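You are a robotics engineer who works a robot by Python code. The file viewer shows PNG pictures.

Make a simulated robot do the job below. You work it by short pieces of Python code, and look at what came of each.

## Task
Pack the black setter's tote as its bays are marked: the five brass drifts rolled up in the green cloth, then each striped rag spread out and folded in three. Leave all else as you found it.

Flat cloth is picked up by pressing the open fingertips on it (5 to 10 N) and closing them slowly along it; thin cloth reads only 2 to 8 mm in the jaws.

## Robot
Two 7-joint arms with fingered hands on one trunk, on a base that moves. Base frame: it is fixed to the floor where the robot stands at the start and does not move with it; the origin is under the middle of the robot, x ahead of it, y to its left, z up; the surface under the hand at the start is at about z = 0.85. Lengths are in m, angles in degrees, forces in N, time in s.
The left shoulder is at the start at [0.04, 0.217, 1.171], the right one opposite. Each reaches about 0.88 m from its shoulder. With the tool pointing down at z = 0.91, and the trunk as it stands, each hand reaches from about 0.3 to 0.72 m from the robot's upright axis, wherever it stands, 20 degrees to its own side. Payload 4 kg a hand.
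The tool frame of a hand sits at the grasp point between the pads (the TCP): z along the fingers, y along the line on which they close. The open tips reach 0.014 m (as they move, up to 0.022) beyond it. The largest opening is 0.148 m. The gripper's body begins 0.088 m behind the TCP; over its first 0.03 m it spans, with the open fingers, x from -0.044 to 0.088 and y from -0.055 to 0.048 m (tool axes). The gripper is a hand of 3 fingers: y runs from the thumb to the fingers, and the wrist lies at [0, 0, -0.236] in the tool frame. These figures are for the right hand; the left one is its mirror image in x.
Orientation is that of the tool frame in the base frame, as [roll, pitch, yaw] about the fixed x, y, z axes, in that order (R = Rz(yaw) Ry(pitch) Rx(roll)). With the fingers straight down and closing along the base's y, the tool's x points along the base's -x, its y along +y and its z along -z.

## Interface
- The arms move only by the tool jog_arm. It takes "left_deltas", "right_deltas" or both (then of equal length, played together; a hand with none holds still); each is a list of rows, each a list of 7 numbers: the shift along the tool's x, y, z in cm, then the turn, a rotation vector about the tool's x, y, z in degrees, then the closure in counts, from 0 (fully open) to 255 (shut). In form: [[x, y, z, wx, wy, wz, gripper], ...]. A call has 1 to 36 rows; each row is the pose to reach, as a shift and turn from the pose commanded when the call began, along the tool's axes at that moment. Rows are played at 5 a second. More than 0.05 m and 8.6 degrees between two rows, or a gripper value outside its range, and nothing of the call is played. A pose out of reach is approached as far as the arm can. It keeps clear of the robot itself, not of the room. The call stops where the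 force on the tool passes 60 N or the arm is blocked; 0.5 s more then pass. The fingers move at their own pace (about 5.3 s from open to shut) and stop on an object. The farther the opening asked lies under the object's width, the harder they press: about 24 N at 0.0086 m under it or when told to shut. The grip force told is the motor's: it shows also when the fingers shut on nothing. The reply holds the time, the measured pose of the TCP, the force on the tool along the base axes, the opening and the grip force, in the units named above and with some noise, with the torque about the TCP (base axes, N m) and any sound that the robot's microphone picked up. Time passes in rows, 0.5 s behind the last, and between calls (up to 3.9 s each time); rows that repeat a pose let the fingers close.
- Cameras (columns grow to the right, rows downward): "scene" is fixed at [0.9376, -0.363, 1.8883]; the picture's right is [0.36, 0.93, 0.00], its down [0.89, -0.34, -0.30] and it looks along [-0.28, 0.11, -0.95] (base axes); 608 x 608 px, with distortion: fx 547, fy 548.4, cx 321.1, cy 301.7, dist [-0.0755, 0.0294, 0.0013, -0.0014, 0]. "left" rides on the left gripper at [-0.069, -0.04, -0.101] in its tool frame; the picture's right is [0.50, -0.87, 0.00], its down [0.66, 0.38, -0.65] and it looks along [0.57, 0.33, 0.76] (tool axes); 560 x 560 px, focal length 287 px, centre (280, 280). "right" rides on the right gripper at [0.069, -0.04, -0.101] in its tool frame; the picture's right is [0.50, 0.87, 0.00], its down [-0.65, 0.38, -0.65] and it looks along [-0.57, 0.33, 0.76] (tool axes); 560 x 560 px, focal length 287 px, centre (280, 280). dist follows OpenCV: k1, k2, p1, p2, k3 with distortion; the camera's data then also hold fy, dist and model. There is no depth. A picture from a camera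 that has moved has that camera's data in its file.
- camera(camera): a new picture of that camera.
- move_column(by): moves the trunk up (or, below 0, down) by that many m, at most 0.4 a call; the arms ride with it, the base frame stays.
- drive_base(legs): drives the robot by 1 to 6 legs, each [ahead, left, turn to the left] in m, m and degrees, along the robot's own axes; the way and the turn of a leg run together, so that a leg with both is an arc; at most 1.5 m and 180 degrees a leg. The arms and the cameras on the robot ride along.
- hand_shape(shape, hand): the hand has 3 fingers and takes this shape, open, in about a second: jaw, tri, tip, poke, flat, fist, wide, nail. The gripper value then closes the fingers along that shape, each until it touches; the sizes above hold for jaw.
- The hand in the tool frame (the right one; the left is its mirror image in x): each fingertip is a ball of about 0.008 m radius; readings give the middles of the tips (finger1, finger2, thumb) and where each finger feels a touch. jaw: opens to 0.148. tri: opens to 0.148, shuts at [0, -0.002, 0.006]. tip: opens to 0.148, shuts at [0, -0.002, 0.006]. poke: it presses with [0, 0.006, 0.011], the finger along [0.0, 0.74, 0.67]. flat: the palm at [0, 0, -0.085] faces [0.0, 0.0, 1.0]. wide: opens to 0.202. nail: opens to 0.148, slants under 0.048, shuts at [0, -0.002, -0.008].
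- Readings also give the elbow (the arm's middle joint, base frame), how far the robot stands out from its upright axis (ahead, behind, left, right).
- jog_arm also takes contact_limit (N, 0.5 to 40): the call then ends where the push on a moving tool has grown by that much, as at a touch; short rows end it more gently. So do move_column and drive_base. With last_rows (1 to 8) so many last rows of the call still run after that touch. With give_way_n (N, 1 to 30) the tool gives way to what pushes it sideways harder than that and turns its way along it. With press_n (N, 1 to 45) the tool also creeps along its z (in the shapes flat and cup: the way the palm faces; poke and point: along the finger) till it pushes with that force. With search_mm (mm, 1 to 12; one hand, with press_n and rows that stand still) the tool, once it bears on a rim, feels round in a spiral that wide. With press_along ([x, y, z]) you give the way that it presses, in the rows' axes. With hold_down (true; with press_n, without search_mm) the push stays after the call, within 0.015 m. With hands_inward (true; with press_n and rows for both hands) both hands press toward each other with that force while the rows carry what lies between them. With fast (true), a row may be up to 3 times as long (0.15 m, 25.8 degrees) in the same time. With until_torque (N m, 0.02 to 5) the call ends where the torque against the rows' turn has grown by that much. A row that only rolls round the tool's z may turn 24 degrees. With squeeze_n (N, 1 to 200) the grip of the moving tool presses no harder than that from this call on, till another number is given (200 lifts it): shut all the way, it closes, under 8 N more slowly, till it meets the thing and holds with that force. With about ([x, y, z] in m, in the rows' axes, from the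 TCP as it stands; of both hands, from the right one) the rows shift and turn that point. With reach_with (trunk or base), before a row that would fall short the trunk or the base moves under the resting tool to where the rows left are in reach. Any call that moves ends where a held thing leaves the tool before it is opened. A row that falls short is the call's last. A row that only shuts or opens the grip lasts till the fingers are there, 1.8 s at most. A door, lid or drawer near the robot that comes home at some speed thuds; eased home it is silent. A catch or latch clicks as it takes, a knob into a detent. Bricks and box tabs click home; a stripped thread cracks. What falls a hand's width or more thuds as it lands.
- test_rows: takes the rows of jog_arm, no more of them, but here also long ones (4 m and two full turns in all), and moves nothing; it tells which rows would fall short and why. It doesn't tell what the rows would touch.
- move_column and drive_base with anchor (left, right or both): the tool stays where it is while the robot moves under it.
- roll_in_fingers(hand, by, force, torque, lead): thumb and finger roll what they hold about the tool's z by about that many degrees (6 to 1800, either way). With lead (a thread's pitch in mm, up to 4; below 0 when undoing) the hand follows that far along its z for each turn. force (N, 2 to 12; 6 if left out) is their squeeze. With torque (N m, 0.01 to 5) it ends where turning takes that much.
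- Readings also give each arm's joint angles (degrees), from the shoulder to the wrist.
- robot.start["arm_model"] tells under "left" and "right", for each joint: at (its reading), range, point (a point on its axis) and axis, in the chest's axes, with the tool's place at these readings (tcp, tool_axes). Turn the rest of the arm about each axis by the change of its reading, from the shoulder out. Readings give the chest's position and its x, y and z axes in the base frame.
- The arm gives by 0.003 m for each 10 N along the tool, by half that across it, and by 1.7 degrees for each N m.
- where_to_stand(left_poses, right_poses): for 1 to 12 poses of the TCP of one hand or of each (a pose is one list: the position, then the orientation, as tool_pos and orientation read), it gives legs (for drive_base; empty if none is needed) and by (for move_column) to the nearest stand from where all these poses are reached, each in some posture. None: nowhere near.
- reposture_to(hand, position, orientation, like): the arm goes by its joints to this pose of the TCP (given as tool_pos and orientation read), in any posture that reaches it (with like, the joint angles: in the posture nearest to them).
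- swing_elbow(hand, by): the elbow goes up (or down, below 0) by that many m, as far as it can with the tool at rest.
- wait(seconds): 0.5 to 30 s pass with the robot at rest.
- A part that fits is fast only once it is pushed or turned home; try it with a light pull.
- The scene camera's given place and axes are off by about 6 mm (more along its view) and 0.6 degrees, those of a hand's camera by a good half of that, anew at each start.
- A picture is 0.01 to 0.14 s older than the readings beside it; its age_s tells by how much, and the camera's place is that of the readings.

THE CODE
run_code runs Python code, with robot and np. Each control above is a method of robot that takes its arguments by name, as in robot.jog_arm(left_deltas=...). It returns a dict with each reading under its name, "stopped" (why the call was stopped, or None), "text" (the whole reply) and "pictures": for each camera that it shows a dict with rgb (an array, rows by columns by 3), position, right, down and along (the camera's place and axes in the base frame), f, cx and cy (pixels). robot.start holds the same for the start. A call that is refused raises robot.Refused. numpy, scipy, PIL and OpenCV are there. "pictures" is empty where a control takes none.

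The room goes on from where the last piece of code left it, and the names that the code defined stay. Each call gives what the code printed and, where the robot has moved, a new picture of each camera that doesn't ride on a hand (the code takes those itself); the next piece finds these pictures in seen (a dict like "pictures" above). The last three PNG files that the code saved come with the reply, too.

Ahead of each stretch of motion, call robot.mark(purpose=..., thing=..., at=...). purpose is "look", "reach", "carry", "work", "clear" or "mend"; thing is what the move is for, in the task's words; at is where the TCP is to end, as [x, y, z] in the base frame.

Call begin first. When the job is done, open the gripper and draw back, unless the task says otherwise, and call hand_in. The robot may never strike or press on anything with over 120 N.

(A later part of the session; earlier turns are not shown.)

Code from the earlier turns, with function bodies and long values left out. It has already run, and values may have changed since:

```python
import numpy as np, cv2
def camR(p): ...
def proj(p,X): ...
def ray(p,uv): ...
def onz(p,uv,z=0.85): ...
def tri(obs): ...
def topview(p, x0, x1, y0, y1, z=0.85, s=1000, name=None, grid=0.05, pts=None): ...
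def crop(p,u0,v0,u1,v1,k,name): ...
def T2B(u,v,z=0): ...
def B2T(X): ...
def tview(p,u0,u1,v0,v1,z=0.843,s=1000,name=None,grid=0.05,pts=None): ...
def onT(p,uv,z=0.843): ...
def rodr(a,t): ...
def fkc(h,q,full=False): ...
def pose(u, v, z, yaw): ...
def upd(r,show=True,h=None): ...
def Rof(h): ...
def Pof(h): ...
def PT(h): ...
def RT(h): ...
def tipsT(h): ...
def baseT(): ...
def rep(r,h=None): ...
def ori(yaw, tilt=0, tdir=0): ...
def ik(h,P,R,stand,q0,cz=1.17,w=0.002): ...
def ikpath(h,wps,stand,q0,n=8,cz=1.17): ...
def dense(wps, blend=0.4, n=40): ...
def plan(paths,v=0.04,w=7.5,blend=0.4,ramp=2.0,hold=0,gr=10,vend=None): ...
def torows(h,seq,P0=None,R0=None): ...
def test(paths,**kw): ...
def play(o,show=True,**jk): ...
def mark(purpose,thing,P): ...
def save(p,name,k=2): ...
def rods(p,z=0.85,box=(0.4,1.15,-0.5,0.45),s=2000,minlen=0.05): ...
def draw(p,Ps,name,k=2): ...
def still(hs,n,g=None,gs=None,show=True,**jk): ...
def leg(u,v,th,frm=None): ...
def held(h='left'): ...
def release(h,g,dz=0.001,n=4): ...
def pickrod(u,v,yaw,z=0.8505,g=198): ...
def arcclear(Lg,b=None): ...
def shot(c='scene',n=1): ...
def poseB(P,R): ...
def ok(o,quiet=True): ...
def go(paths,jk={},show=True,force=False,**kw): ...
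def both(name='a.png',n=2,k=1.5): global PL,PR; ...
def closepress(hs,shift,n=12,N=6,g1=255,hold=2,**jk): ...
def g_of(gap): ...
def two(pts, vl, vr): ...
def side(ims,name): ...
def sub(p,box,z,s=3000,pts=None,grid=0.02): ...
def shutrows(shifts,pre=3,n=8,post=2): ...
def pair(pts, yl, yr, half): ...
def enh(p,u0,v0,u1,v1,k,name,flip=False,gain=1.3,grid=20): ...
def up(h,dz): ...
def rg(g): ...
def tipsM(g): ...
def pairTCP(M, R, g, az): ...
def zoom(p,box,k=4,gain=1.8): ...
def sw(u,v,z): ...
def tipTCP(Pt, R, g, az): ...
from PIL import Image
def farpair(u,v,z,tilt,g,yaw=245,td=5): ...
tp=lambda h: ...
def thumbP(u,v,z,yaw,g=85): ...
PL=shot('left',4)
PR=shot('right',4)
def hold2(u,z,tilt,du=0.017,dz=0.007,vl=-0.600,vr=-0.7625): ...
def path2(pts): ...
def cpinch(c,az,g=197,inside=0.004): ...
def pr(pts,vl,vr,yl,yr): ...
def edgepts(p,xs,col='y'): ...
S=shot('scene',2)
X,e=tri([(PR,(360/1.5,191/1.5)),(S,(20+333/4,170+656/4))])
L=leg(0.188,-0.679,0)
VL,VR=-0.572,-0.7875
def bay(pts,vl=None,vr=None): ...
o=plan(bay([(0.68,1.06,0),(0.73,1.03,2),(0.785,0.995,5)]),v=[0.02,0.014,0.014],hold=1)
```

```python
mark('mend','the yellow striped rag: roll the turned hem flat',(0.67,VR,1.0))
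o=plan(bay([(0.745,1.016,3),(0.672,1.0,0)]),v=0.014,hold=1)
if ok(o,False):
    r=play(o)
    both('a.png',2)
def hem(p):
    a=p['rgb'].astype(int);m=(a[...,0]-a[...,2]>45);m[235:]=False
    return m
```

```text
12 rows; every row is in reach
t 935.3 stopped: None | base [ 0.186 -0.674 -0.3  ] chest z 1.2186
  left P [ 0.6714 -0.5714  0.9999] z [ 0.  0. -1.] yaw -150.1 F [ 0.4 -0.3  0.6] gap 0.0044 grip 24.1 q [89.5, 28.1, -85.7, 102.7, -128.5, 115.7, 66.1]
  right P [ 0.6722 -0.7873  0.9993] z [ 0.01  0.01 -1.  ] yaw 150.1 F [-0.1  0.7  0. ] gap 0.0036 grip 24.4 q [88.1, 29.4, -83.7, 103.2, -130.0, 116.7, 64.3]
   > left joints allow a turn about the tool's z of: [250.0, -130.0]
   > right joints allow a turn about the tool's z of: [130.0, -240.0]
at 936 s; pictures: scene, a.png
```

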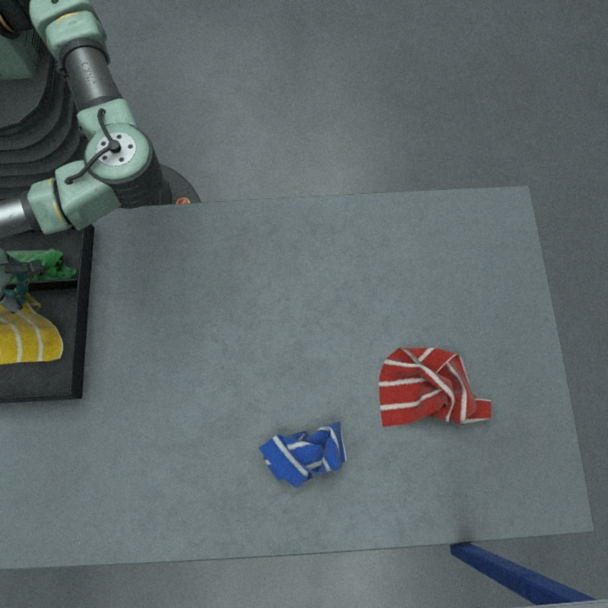

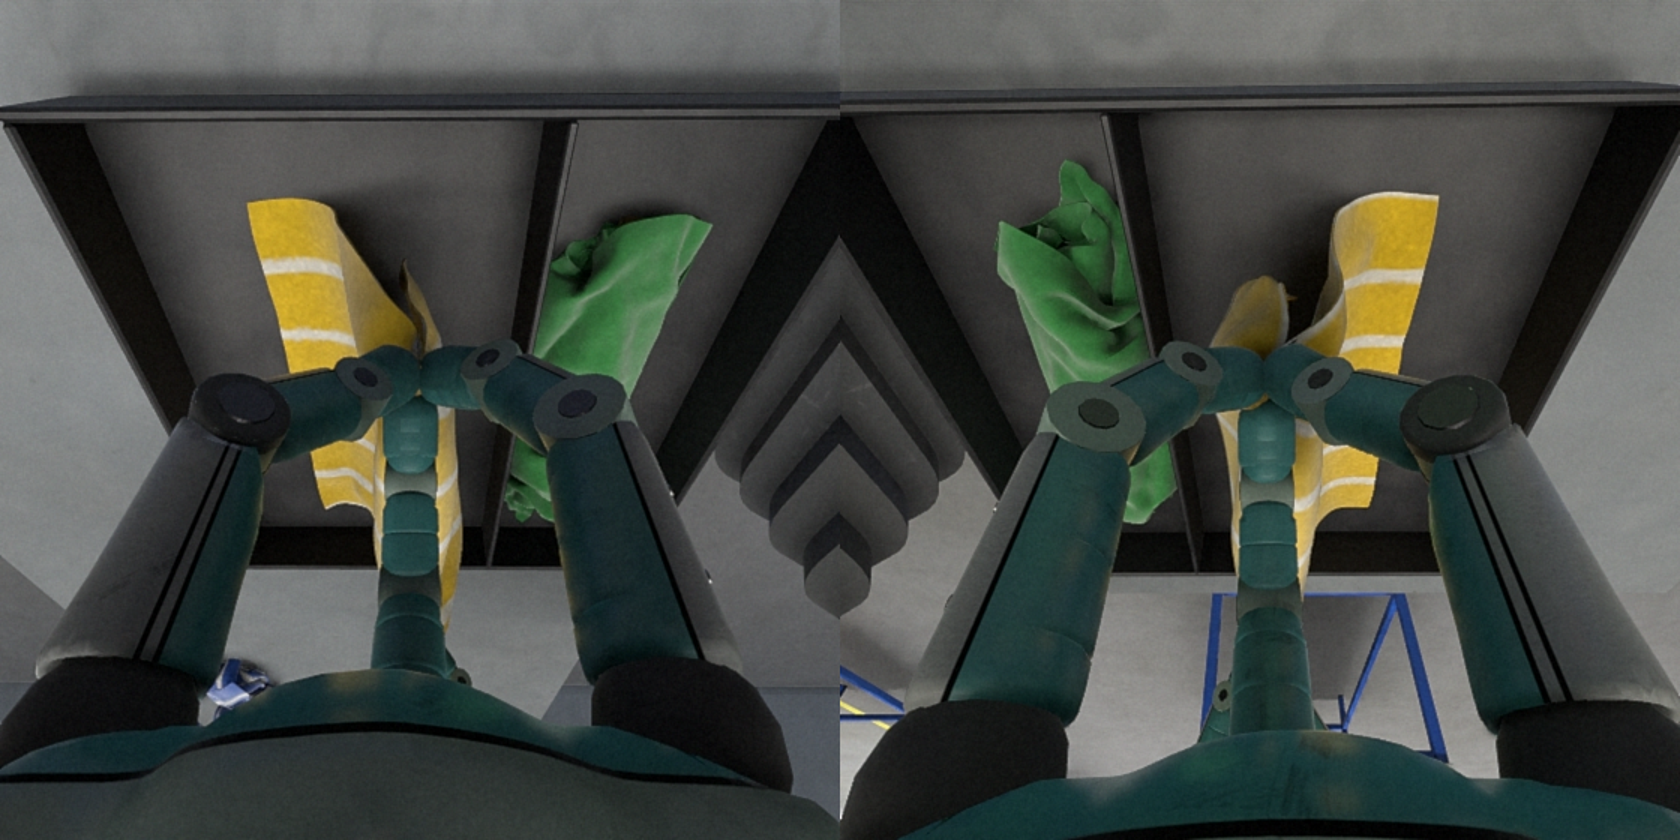

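```python
for uv in [(165,135),(175,178),(191,240),(216,338)]: print('R',uv,onT(PR,uv,0.855).round(3))
for uv in [(399,131),(389,184),(374,240),(352,338)]: print('L',uv,onT(PL,uv,0.855).round(3))
S=shot('scene',3)
print(onT(S,(60,358),0.855).round(3),onT(S,(0,364),0.855).round(3))
# walls
print(onT(PR,(57,84),0.853).round(3),onT(PR,(362,82),0.853).round(3),onT(PL,(517,72),0.853).round(3),onT(PL,(199,76),0.853).round(3))
```

```text
R (165, 135) [[ 0.764 -0.804  0.855]]
R (175, 178) [[ 0.764 -0.77   0.855]]
R (191, 240) [[ 0.763 -0.706  0.855]]
R (216, 338) [[ 0.761 -0.546  0.855]]
L (399, 131) [[ 0.764 -0.55   0.855]]
L (389, 184) [[ 0.767 -0.593  0.855]]
L (374, 240) [[ 0.766 -0.65   0.855]]
L (352, 338) [[ 0.769 -0.807  0.855]]
[[ 0.756 -0.558  0.855]] [[ 0.761 -0.677  0.855]]
[[ 0.833 -0.837  0.853]] [[ 0.615 -0.838  0.853]] [[ 0.838 -0.513  0.853]] [[ 0.614 -0.515  0.853]]
at 936 s; pictures: none, as the robot has not moved
```

```python
mark('work','the yellow striped rag: fold it in three into the RAGS bay',(0.725,VR,0.885))
o=plan(bay([(0.637,0.997,0),(0.630,0.968,0)]),v=0.014,hold=0,blend=0.3)
if ok(o,False):
    r=play(o)
    both('a.png',2)
def tv2(name='b.png',z=0.856,box=(0.60,0.85,-0.86,-0.50),s=3000):
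    a=sub(PR,box,z,s=s);b=sub(PL,box,z,s=s);w=a.shape[1]//2
    Image.fromarray(np.clip(np.concatenate([a[:,:w],b[:,w:]],1)*1.25,0,255).astype(np.uint8)).save(name)
tv2()
```

```text
7 rows; every row is in reach
t 937.8 stopped: None | base [ 0.186 -0.674 -0.3  ] chest z 1.2186
  left P [ 0.6301 -0.5721  0.9685] z [ 0. -0. -1.] yaw -150.0 F [ 0.3 -0.3  0.9] gap 0.0044 grip 24.3 q [84.8, 30.3, -85.5, 112.5, -131.4, 114.1, 74.4]
  right P [ 0.6297 -0.7878  0.9682] z [-0.01 -0.   -1.  ] yaw 150.0 F [0.2 0.4 0.1] gap 0.0036 grip 23.9 q [83.8, 31.3, -84.1, 112.5, -132.5, 116.0, 71.9]
   > left joints allow a turn about the tool's z of: [260.0, -120.0]
   > right joints allow a turn about the tool's z of: [120.0, -260.0]
at 938 s; pictures: scene, a.png, b.png
```

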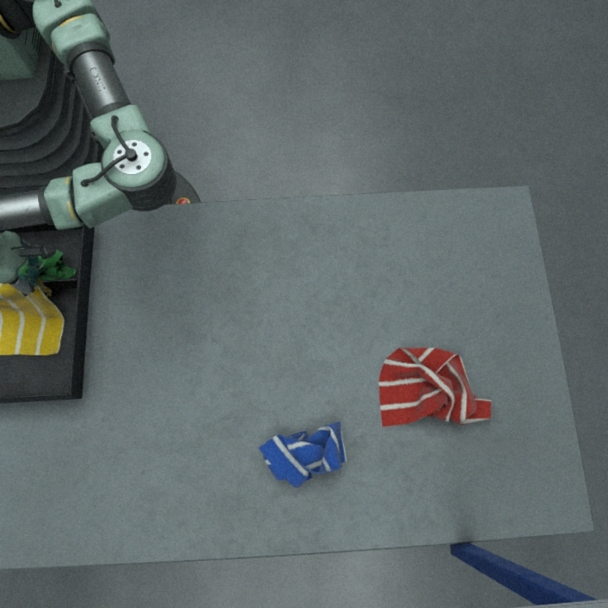

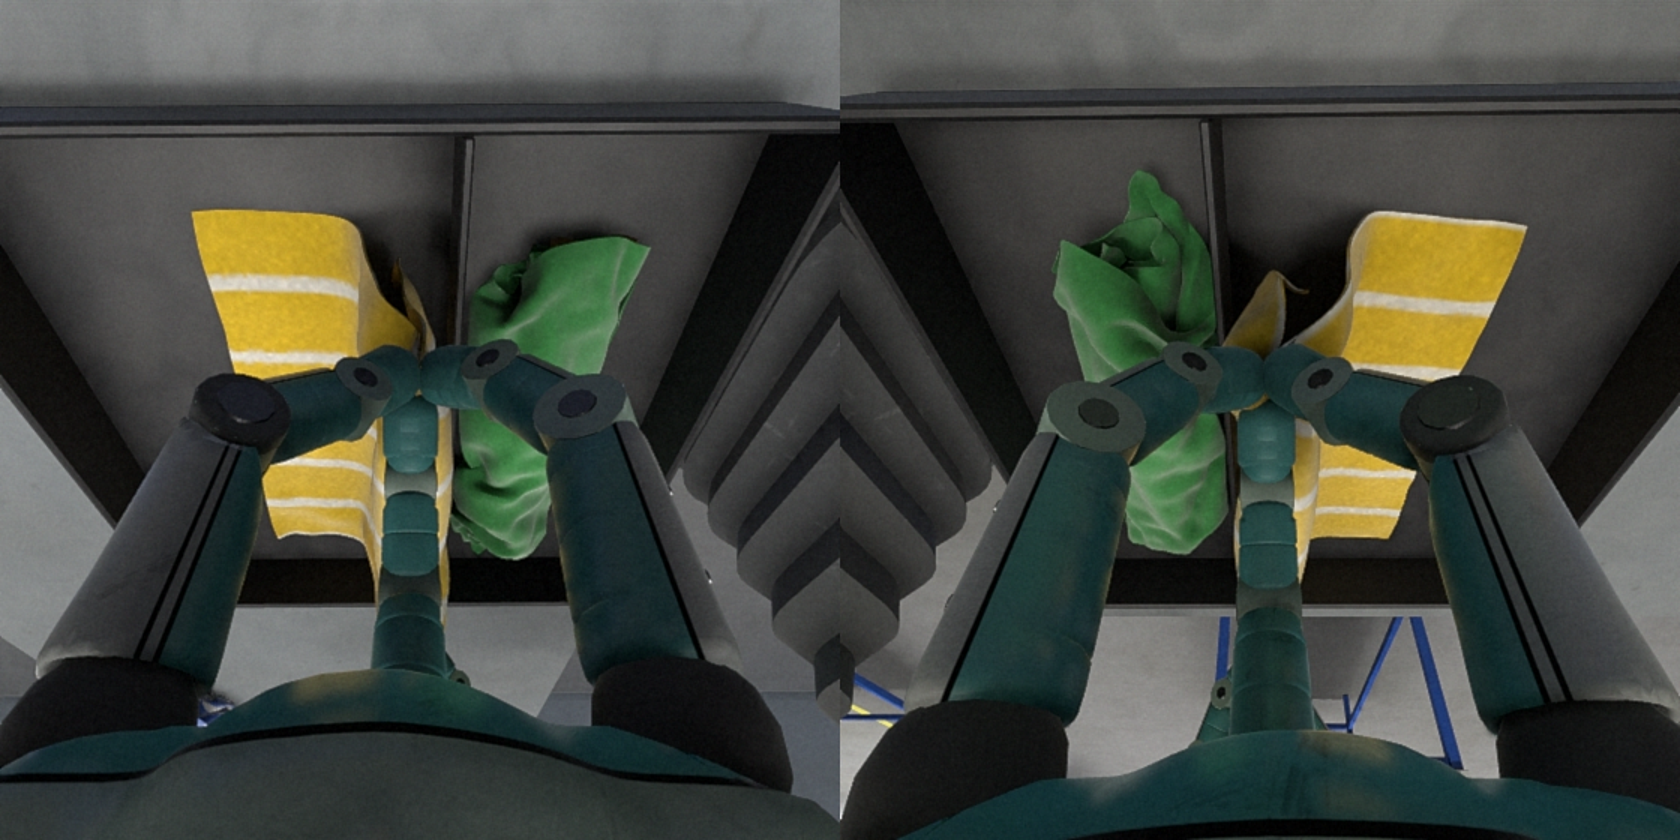

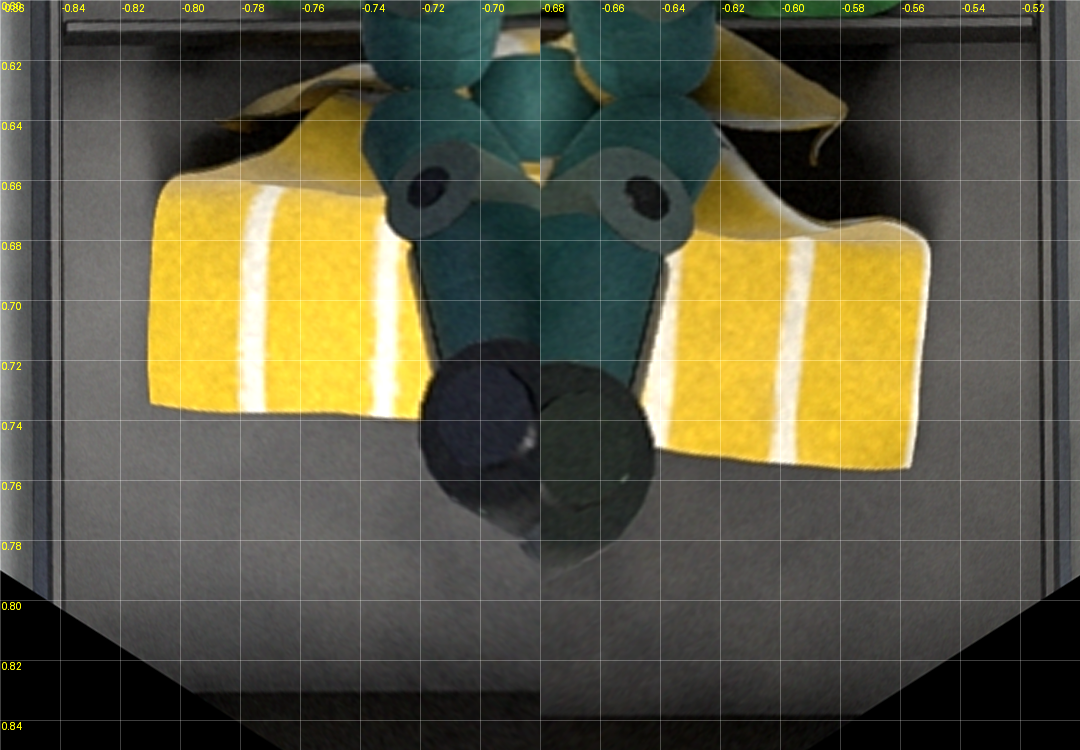

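```python
def bay2(pts,vl=None,vr=None):
    vl=VL if vl is None else vl;vr=VR if vr is None else vr
    return {'left':[((p[0]+p[3],vl,p[1]),ori(210,p[2],0),255) for p in pts],'right':[((p[0],vr,p[1]),ori(150,p[2],0),255) for p in pts]}
o=plan(bay2([(0.645,0.945,-3,0.003),(0.695,0.905,-12,0.009),(0.722,0.893,-20,0.012)]),v=0.016,w=4,hold=0)
if ok(o,False):
    r=play(o)
    both('a.png',2);tv2()
```

```text
11 rows; every row is in reach
t 940.7 stopped: None | base [ 0.186 -0.674 -0.3  ] chest z 1.2186
  left P [ 0.7339 -0.572   0.8929] z [-0.35  0.   -0.94] yaw -148.4 F [-0.2 -0.5  0.8] gap 0.0043 grip 24.1 q [82.4, 12.1, -95.6, 53.4, -117.6, 116.6, 32.4]
  right P [ 0.7227 -0.7881  0.8934] z [-0.34 -0.   -0.94] yaw 148.5 F [-0.2  0.7  0.3] gap 0.0036 grip 23.6 q [81.5, 15.2, -93.4, 59.5, -119.9, 117.0, 34.9]
   > left joints allow a turn about the tool's z of: [200.0, -160.0]
   > right joints allow a turn about the tool's z of: [150.0, -210.0]
at 941 s; pictures: scene, a.png, b.png
```

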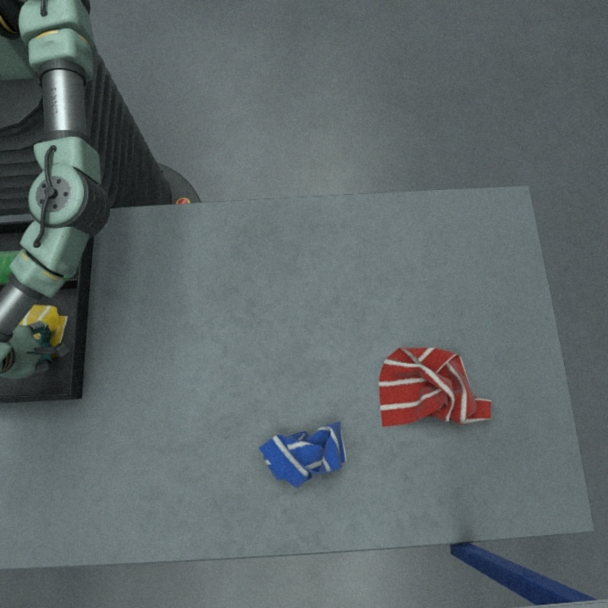

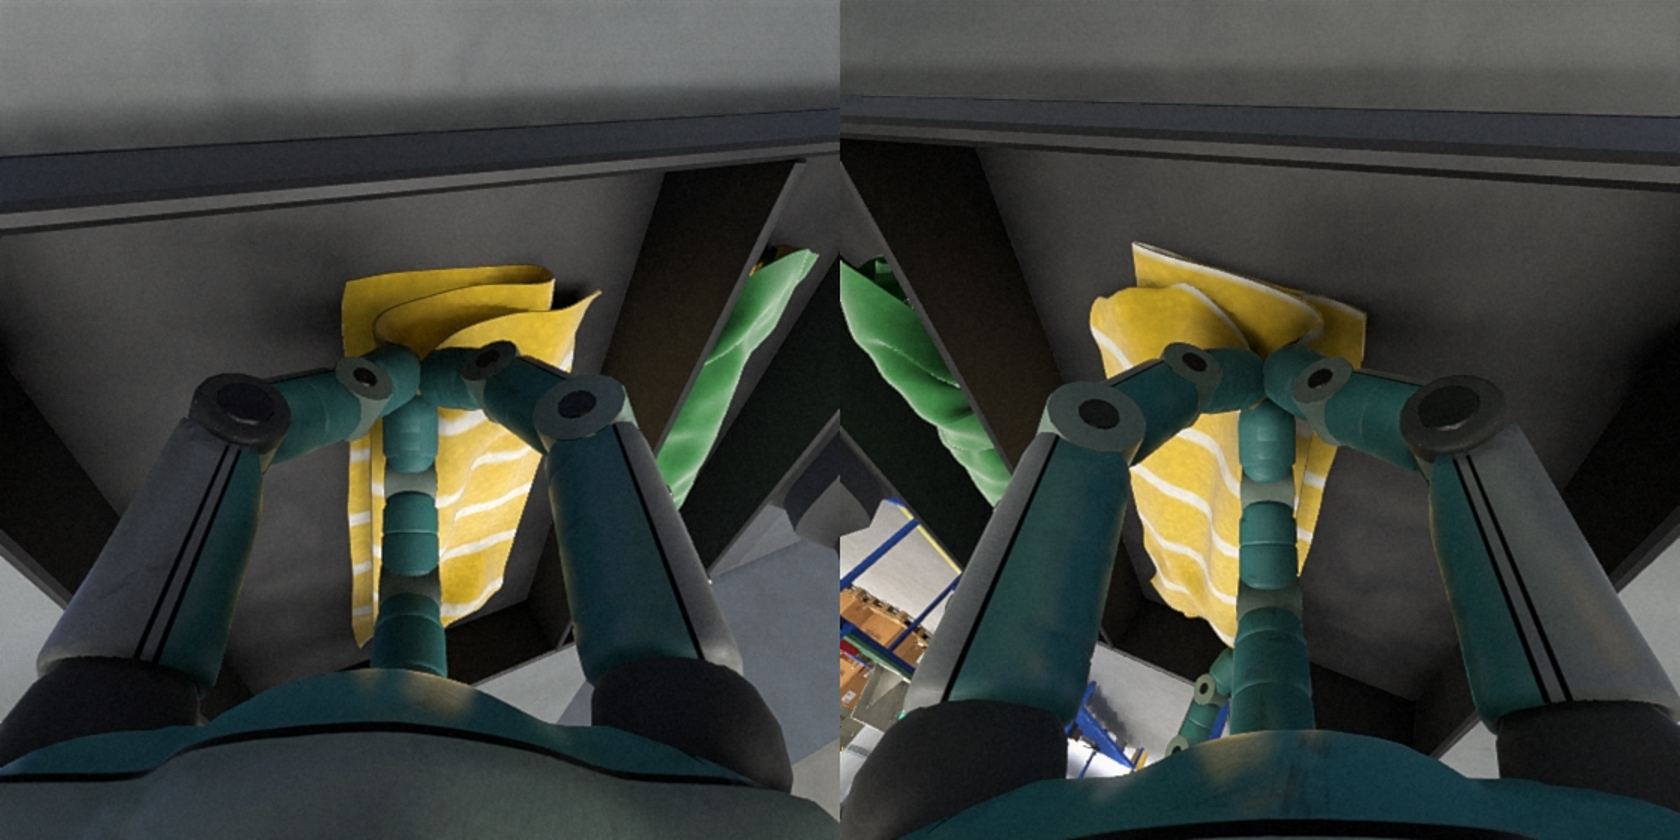

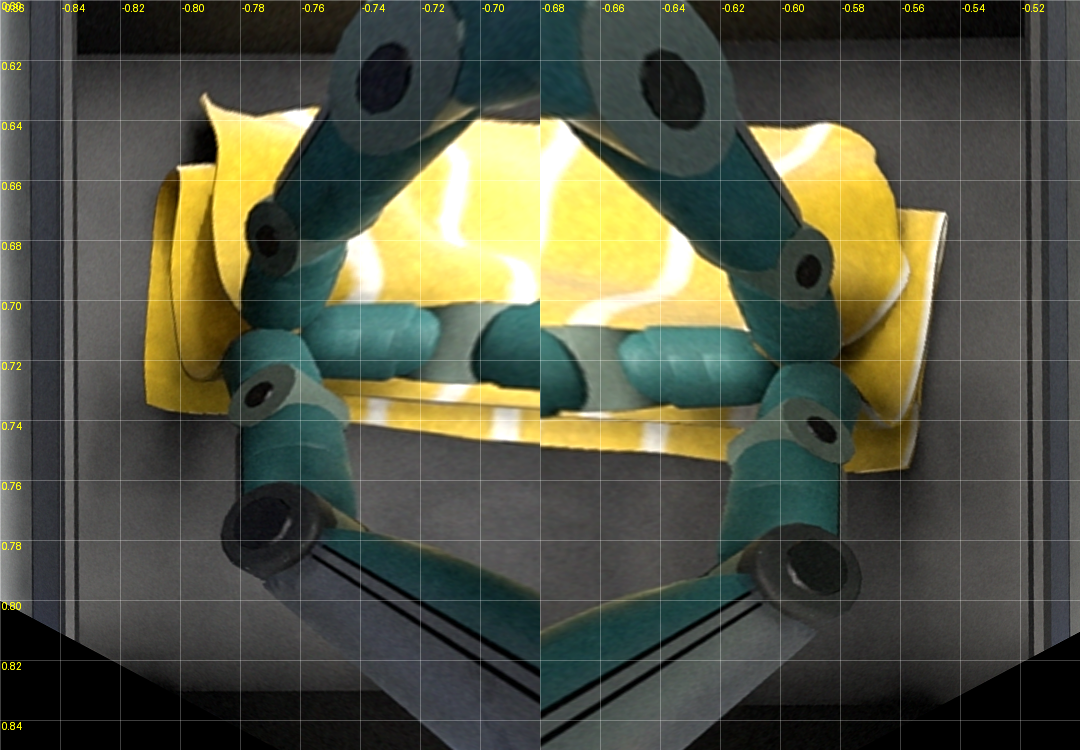

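```python
mark('mend','the yellow striped rag: even out the thirds',(0.607,VR,0.948))
o=plan(bay2([(0.665,0.945,-8,0.008),(0.620,0.963,0,0.006),(0.607,0.947,0,0.006)]),v=0.018,w=5,hold=1)
if ok(o,False):
    r=play(o)
    both('a.png',2);tv2()
```

```text
12 rows; every row is in reach
t 943.4 stopped: None | base [ 0.186 -0.674 -0.3  ] chest z 1.2189
  left P [ 0.613  -0.5724  0.9462] z [-0. -0. -1.] yaw -150.0 F [ 0.5 -0.3  1.2] gap 0.0043 grip 24.1 q [82.9, 30.8, -87.6, 115.8, -132.7, 111.6, 78.7]
  right P [ 0.6067 -0.7876  0.9469] z [ 0.   -0.01 -1.  ] yaw 150.0 F [0.5 0.1 0.4] gap 0.0035 grip 24.2 q [81.0, 31.9, -85.1, 117.7, -135.4, 115.2, 76.7]
   > left joints allow a turn about the tool's z of: [260.0, -120.0]
   > right joints allow a turn about the tool's z of: [120.0, -270.0]
at 943 s; pictures: scene, a.png, b.png
```

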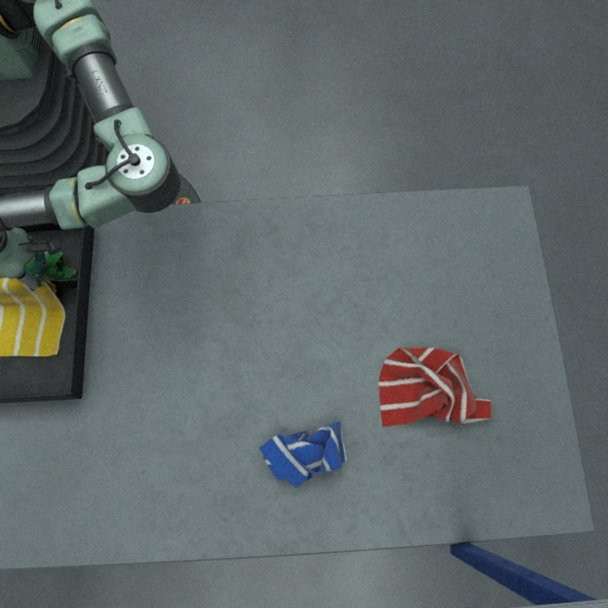

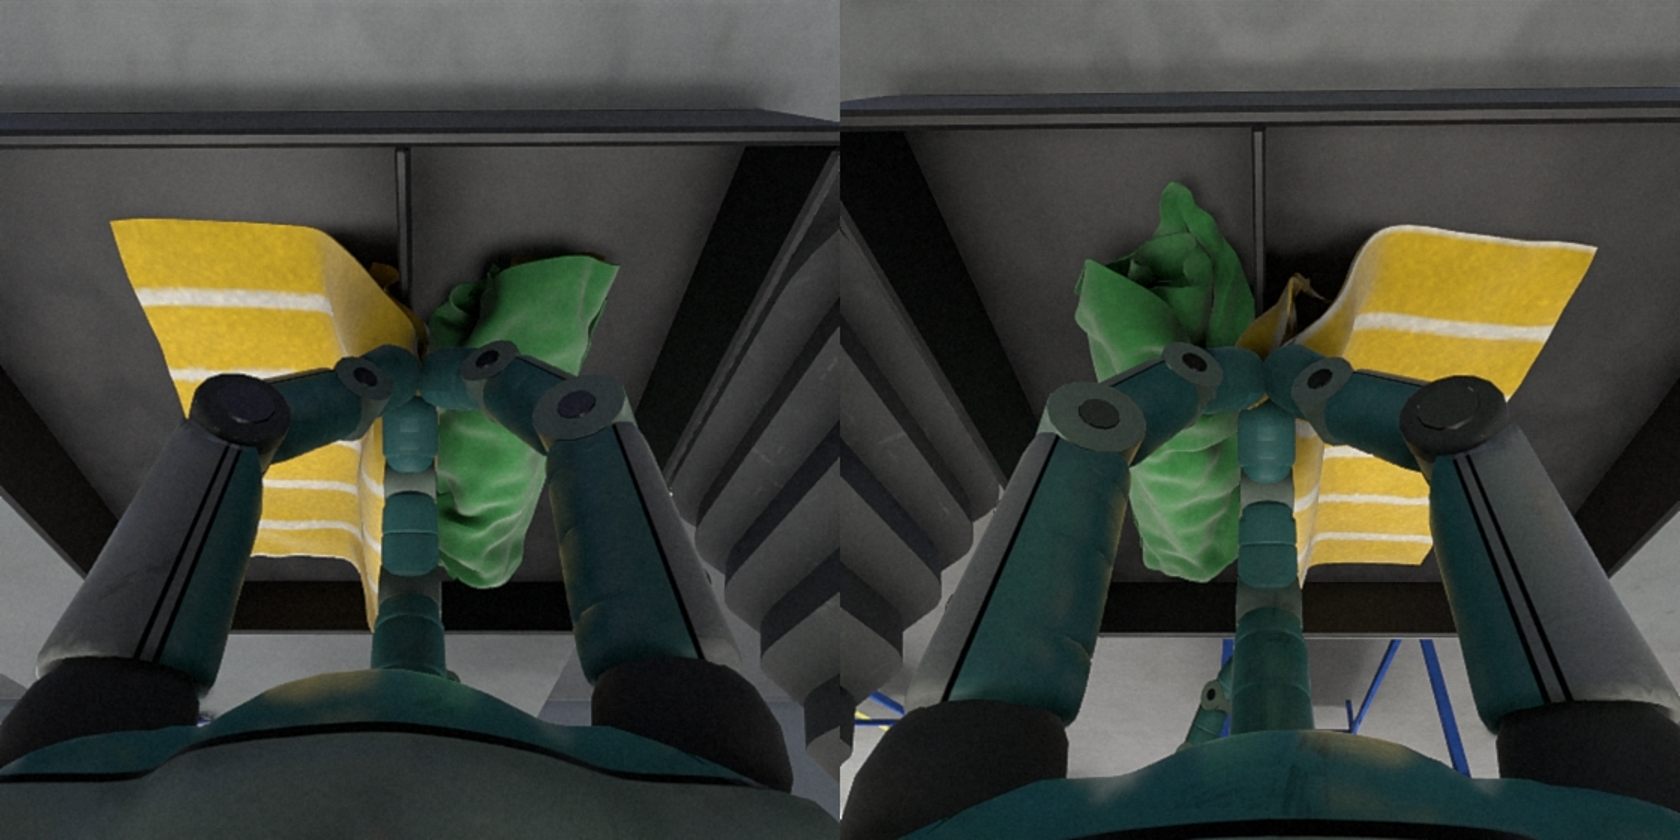

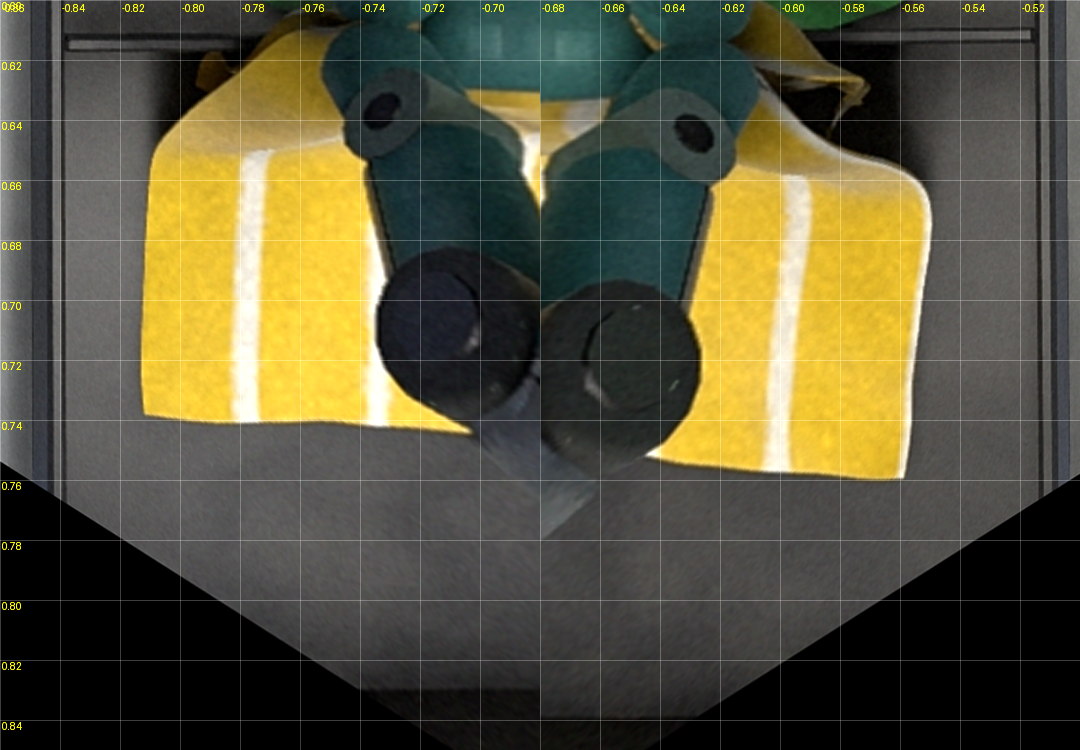

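```python
mark('work','the yellow striped rag: fold it in three into the RAGS bay',(0.73,VR,0.885))
o=plan(bay2([(0.622,0.934,-2,0.006),(0.69,0.903,-12,0.010),(0.726,0.891,-20,0.013)]),v=0.016,w=4,hold=0)
if ok(o,False):
    r=play(o)
    both('a.png',2);tv2()
```

```text
11 rows; every row is in reach
t 946.1 stopped: None | base [ 0.186 -0.674 -0.3  ] chest z 1.219
  left P [ 0.7394 -0.5713  0.8913] z [-0.34 -0.   -0.94] yaw -148.3 F [-0.4 -1.   1.3] gap 0.0043 grip 24.4 q [82.7, 11.4, -96.8, 51.4, -116.2, 115.4, 31.7]
  right P [ 0.7261 -0.7869  0.8911] z [-0.34  0.01 -0.94] yaw 148.6 F [0.5 0.6 0.4] gap 0.0035 grip 24.7 q [81.4, 14.5, -93.6, 57.4, -119.3, 116.7, 33.6]
   > left joints allow a turn about the tool's z of: [200.0, -150.0]
   > right joints allow a turn about the tool's z of: [160.0, -200.0]
at 946 s; pictures: scene, a.png, b.png
```

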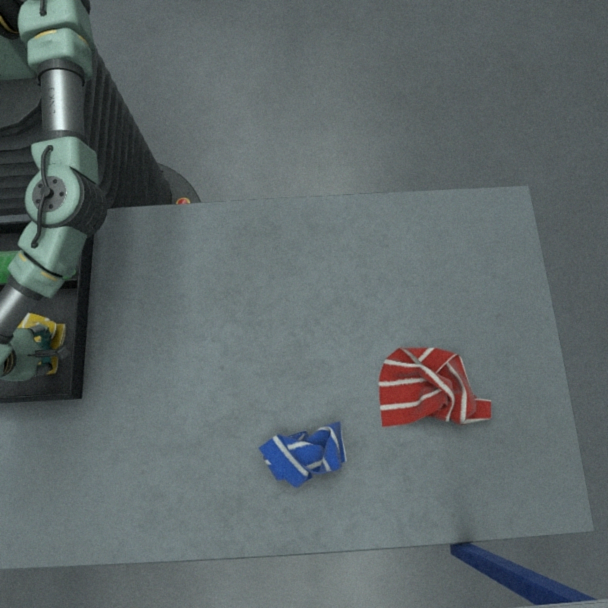

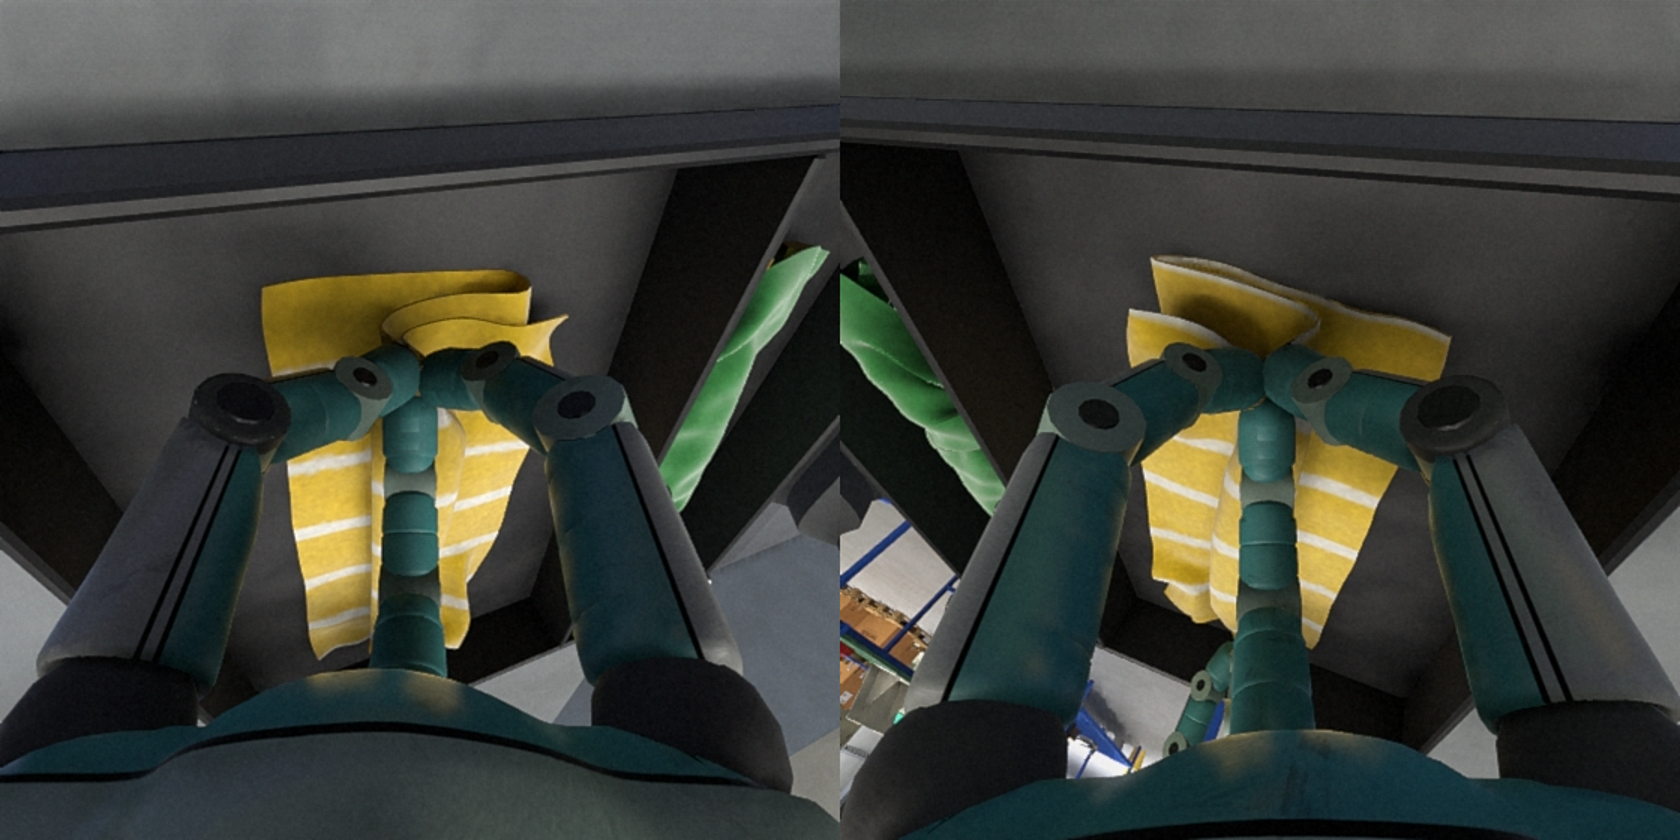

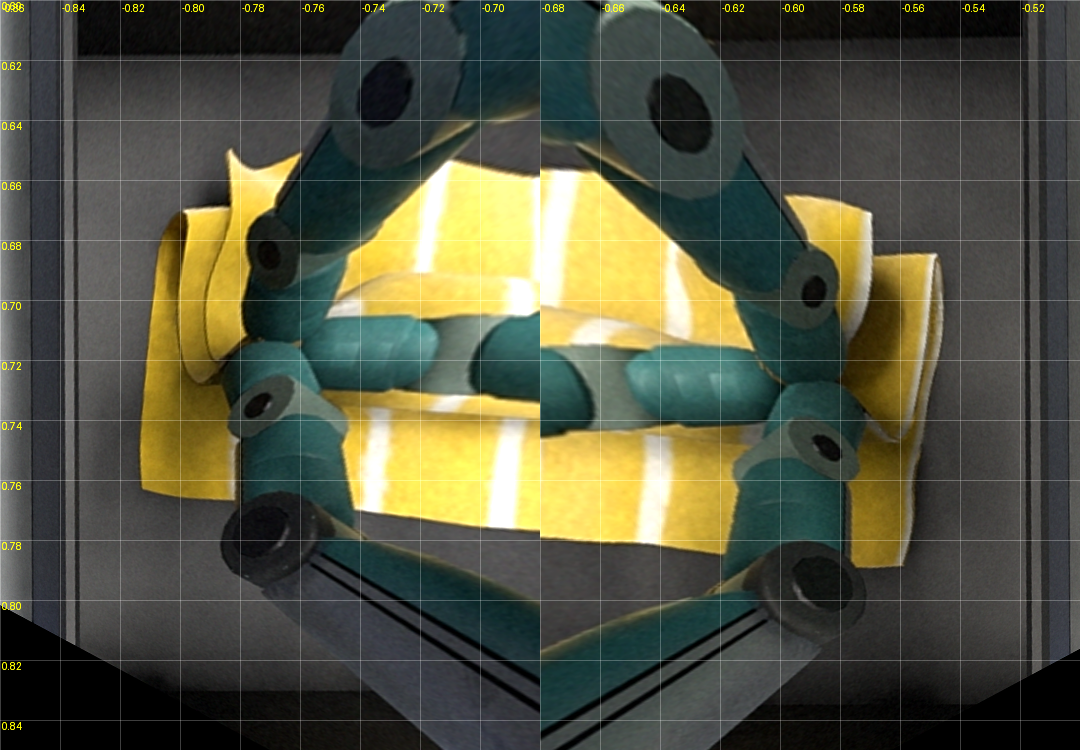

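```python
o=plan(bay2([(0.764,0.885,-24,0.018)]),v=0.012,w=4,hold=0)
if ok(o,False):
    r=play(o)
    both('a.png',2);tv2()
```

```text
6 rows; left hand would fall short: row 4, 5, 6 (row 4: the arm is stretched; short by 0.007 m and 1.0 degrees; no clear posture reaches the last pose from here; it does with the base 0.1 m ahead and 0.0 to the left; it does with the tool turned by [5.0, -29.0, -6.0] degrees about the base axes; with reach_with the robot looks for a place from which the rows are in reach)
at 946 s; pictures: scene
```

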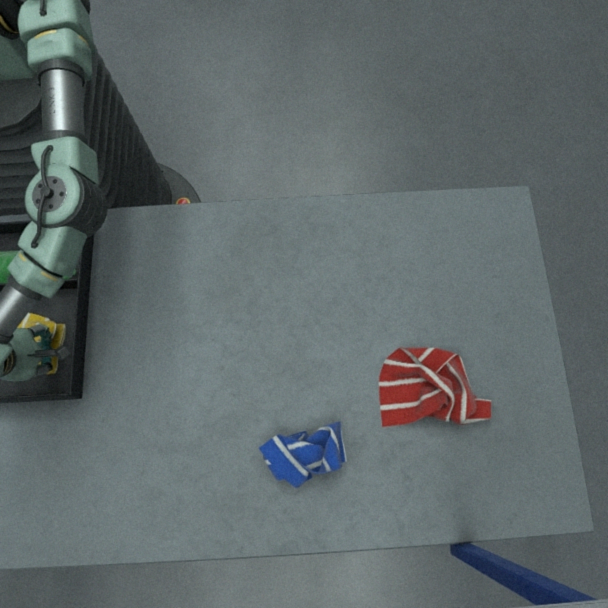

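```python
o=plan(bay2([(0.766,0.884,-12,0.018)]),v=0.012,w=4,hold=0)
if ok(o,False):
    r=play(o)
    both('a.png',2);tv2()
```

```text
6 rows; every row is in reach
t 948.4 stopped: None | base [ 0.186 -0.674 -0.3  ] chest z 1.2189
  left P [ 0.784  -0.5717  0.8837] z [-0.21 -0.   -0.98] yaw -149.3 F [-0.2 -1.3  0.5] gap 0.0043 grip 23.6 q [82.4, 8.5, -95.9, 43.9, -118.1, 108.5, 30.7]
  right P [ 0.7666 -0.7872  0.8838] z [-0.21 -0.   -0.98] yaw 149.5 F [0.1 0.8 0.5] gap 0.0035 grip 24.2 q [81.1, 13.1, -92.4, 54.0, -122.3, 109.7, 35.3]
   > left joints allow a turn about the tool's z of: [200.0, -150.0]
   > right joints allow a turn about the tool's z of: [150.0, -210.0]
at 948 s; pictures: scene, a.png, b.png
```

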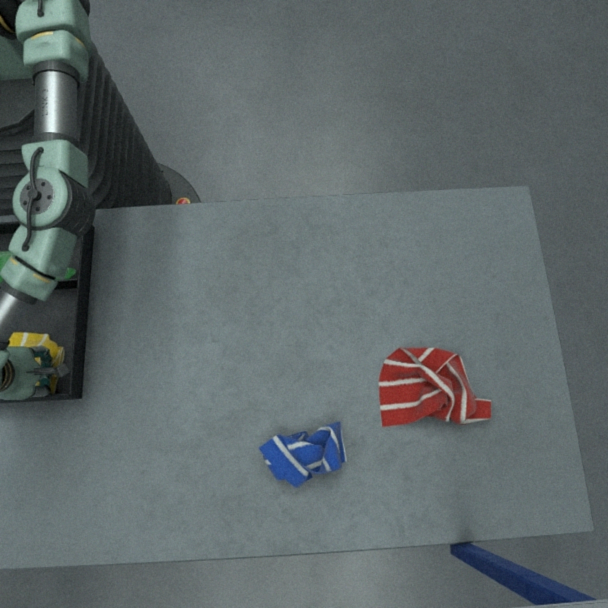

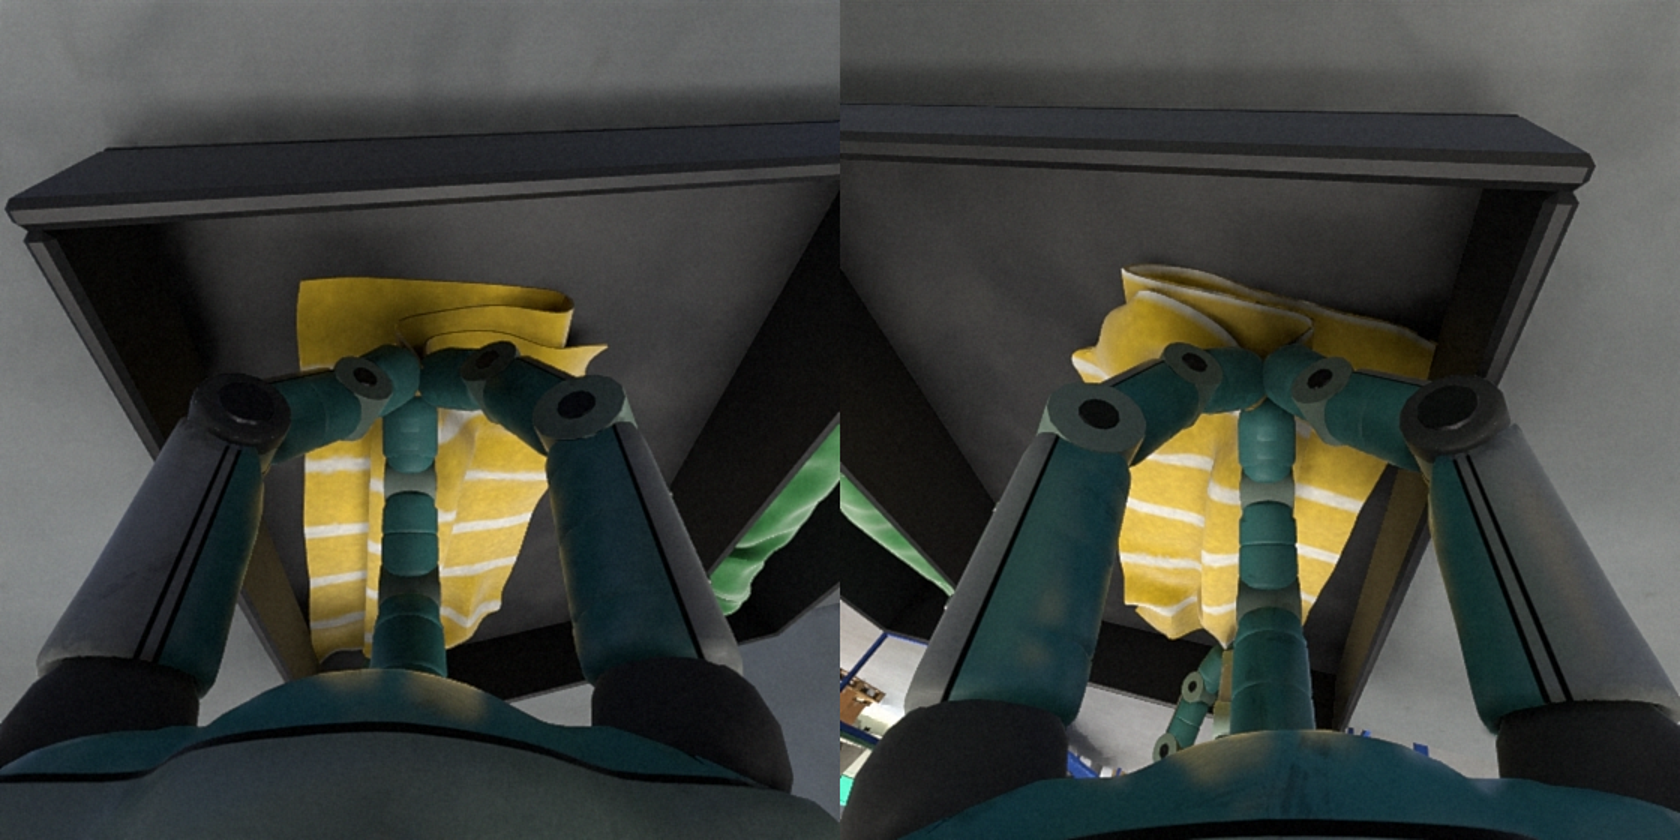

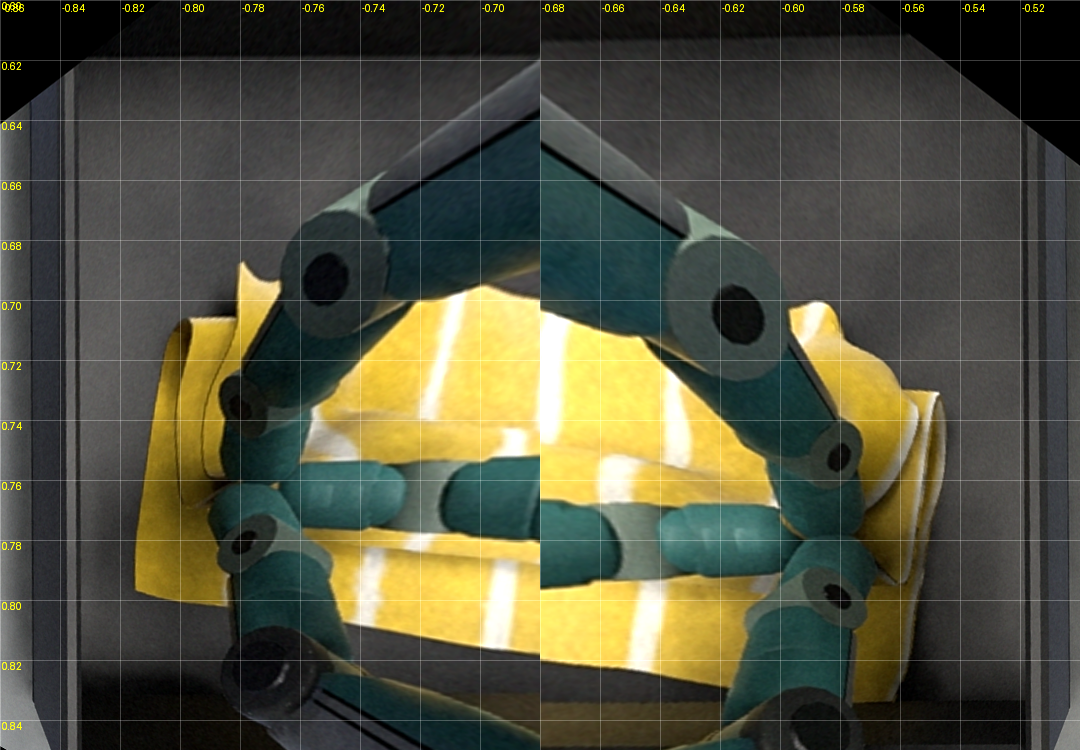

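```python
mark('clear','the yellow striped rag in the RAGS bay',(0.76,VR,0.95))
Pl=PT('left');Pr=PT('right');Rl=RT('left');Rr=RT('right')
gs=(244,233,222,212,204,202,202)
o={'left':[(Pl+np.array([0.002,0.003,0.0])*f,Rl,g) for f,g in zip(np.linspace(0.15,1,7),gs)],
   'right':[(Pr+np.array([0.010,-0.003,0.0])*f,Rr,g) for f,g in zip(np.linspace(0.15,1,7),gs)]}
if ok(o):
    r=play(o,show=False,contact_limit=6);print(r['stopped'])
    Pl=PT('left');Pr=PT('right')
    r=go({'left':[(Pl+[0.002,0.002,0.03],ori(210,-8,0),202),((0.775,-0.565,0.96),ori(210),197)],
          'right':[(Pr+[0.002,-0.002,0.03],ori(150,-8,0),202),((0.765,-0.795,0.96),ori(150),197)]},v=0.02,w=6,hold=1)
    both('a.png',2);tv2(z=0.86)
```

```text
stopped in row 5 (left hand): the force on the tool changed by as much as was asked; the commanded pose now lies on the row's line, as far along as the tool got
t 952.1 stopped: None | base [ 0.186 -0.674 -0.3  ] chest z 1.2189
  left P [ 0.7756 -0.5636  0.9583] z [-0.01 -0.01 -1.  ] yaw -150.2 F [-0.4  0.7  0. ] gap 0.0324 grip 0.0 q [89.0, 20.5, -92.4, 73.2, -123.1, 105.2, 49.5]
  right P [ 0.7649 -0.794   0.9597] z [-0. -0. -1.] yaw 149.8 F [ 0.3 -0.7  0. ] gap 0.0322 grip 0.1 q [87.6, 22.1, -89.6, 77.0, -127.0, 108.2, 50.3]
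   > left joints allow a turn about the tool's z of: [220.0, -140.0]
   > right joints allow a turn about the tool's z of: [140.0, -230.0]
at 952 s; pictures: scene, a.png, b.png
```

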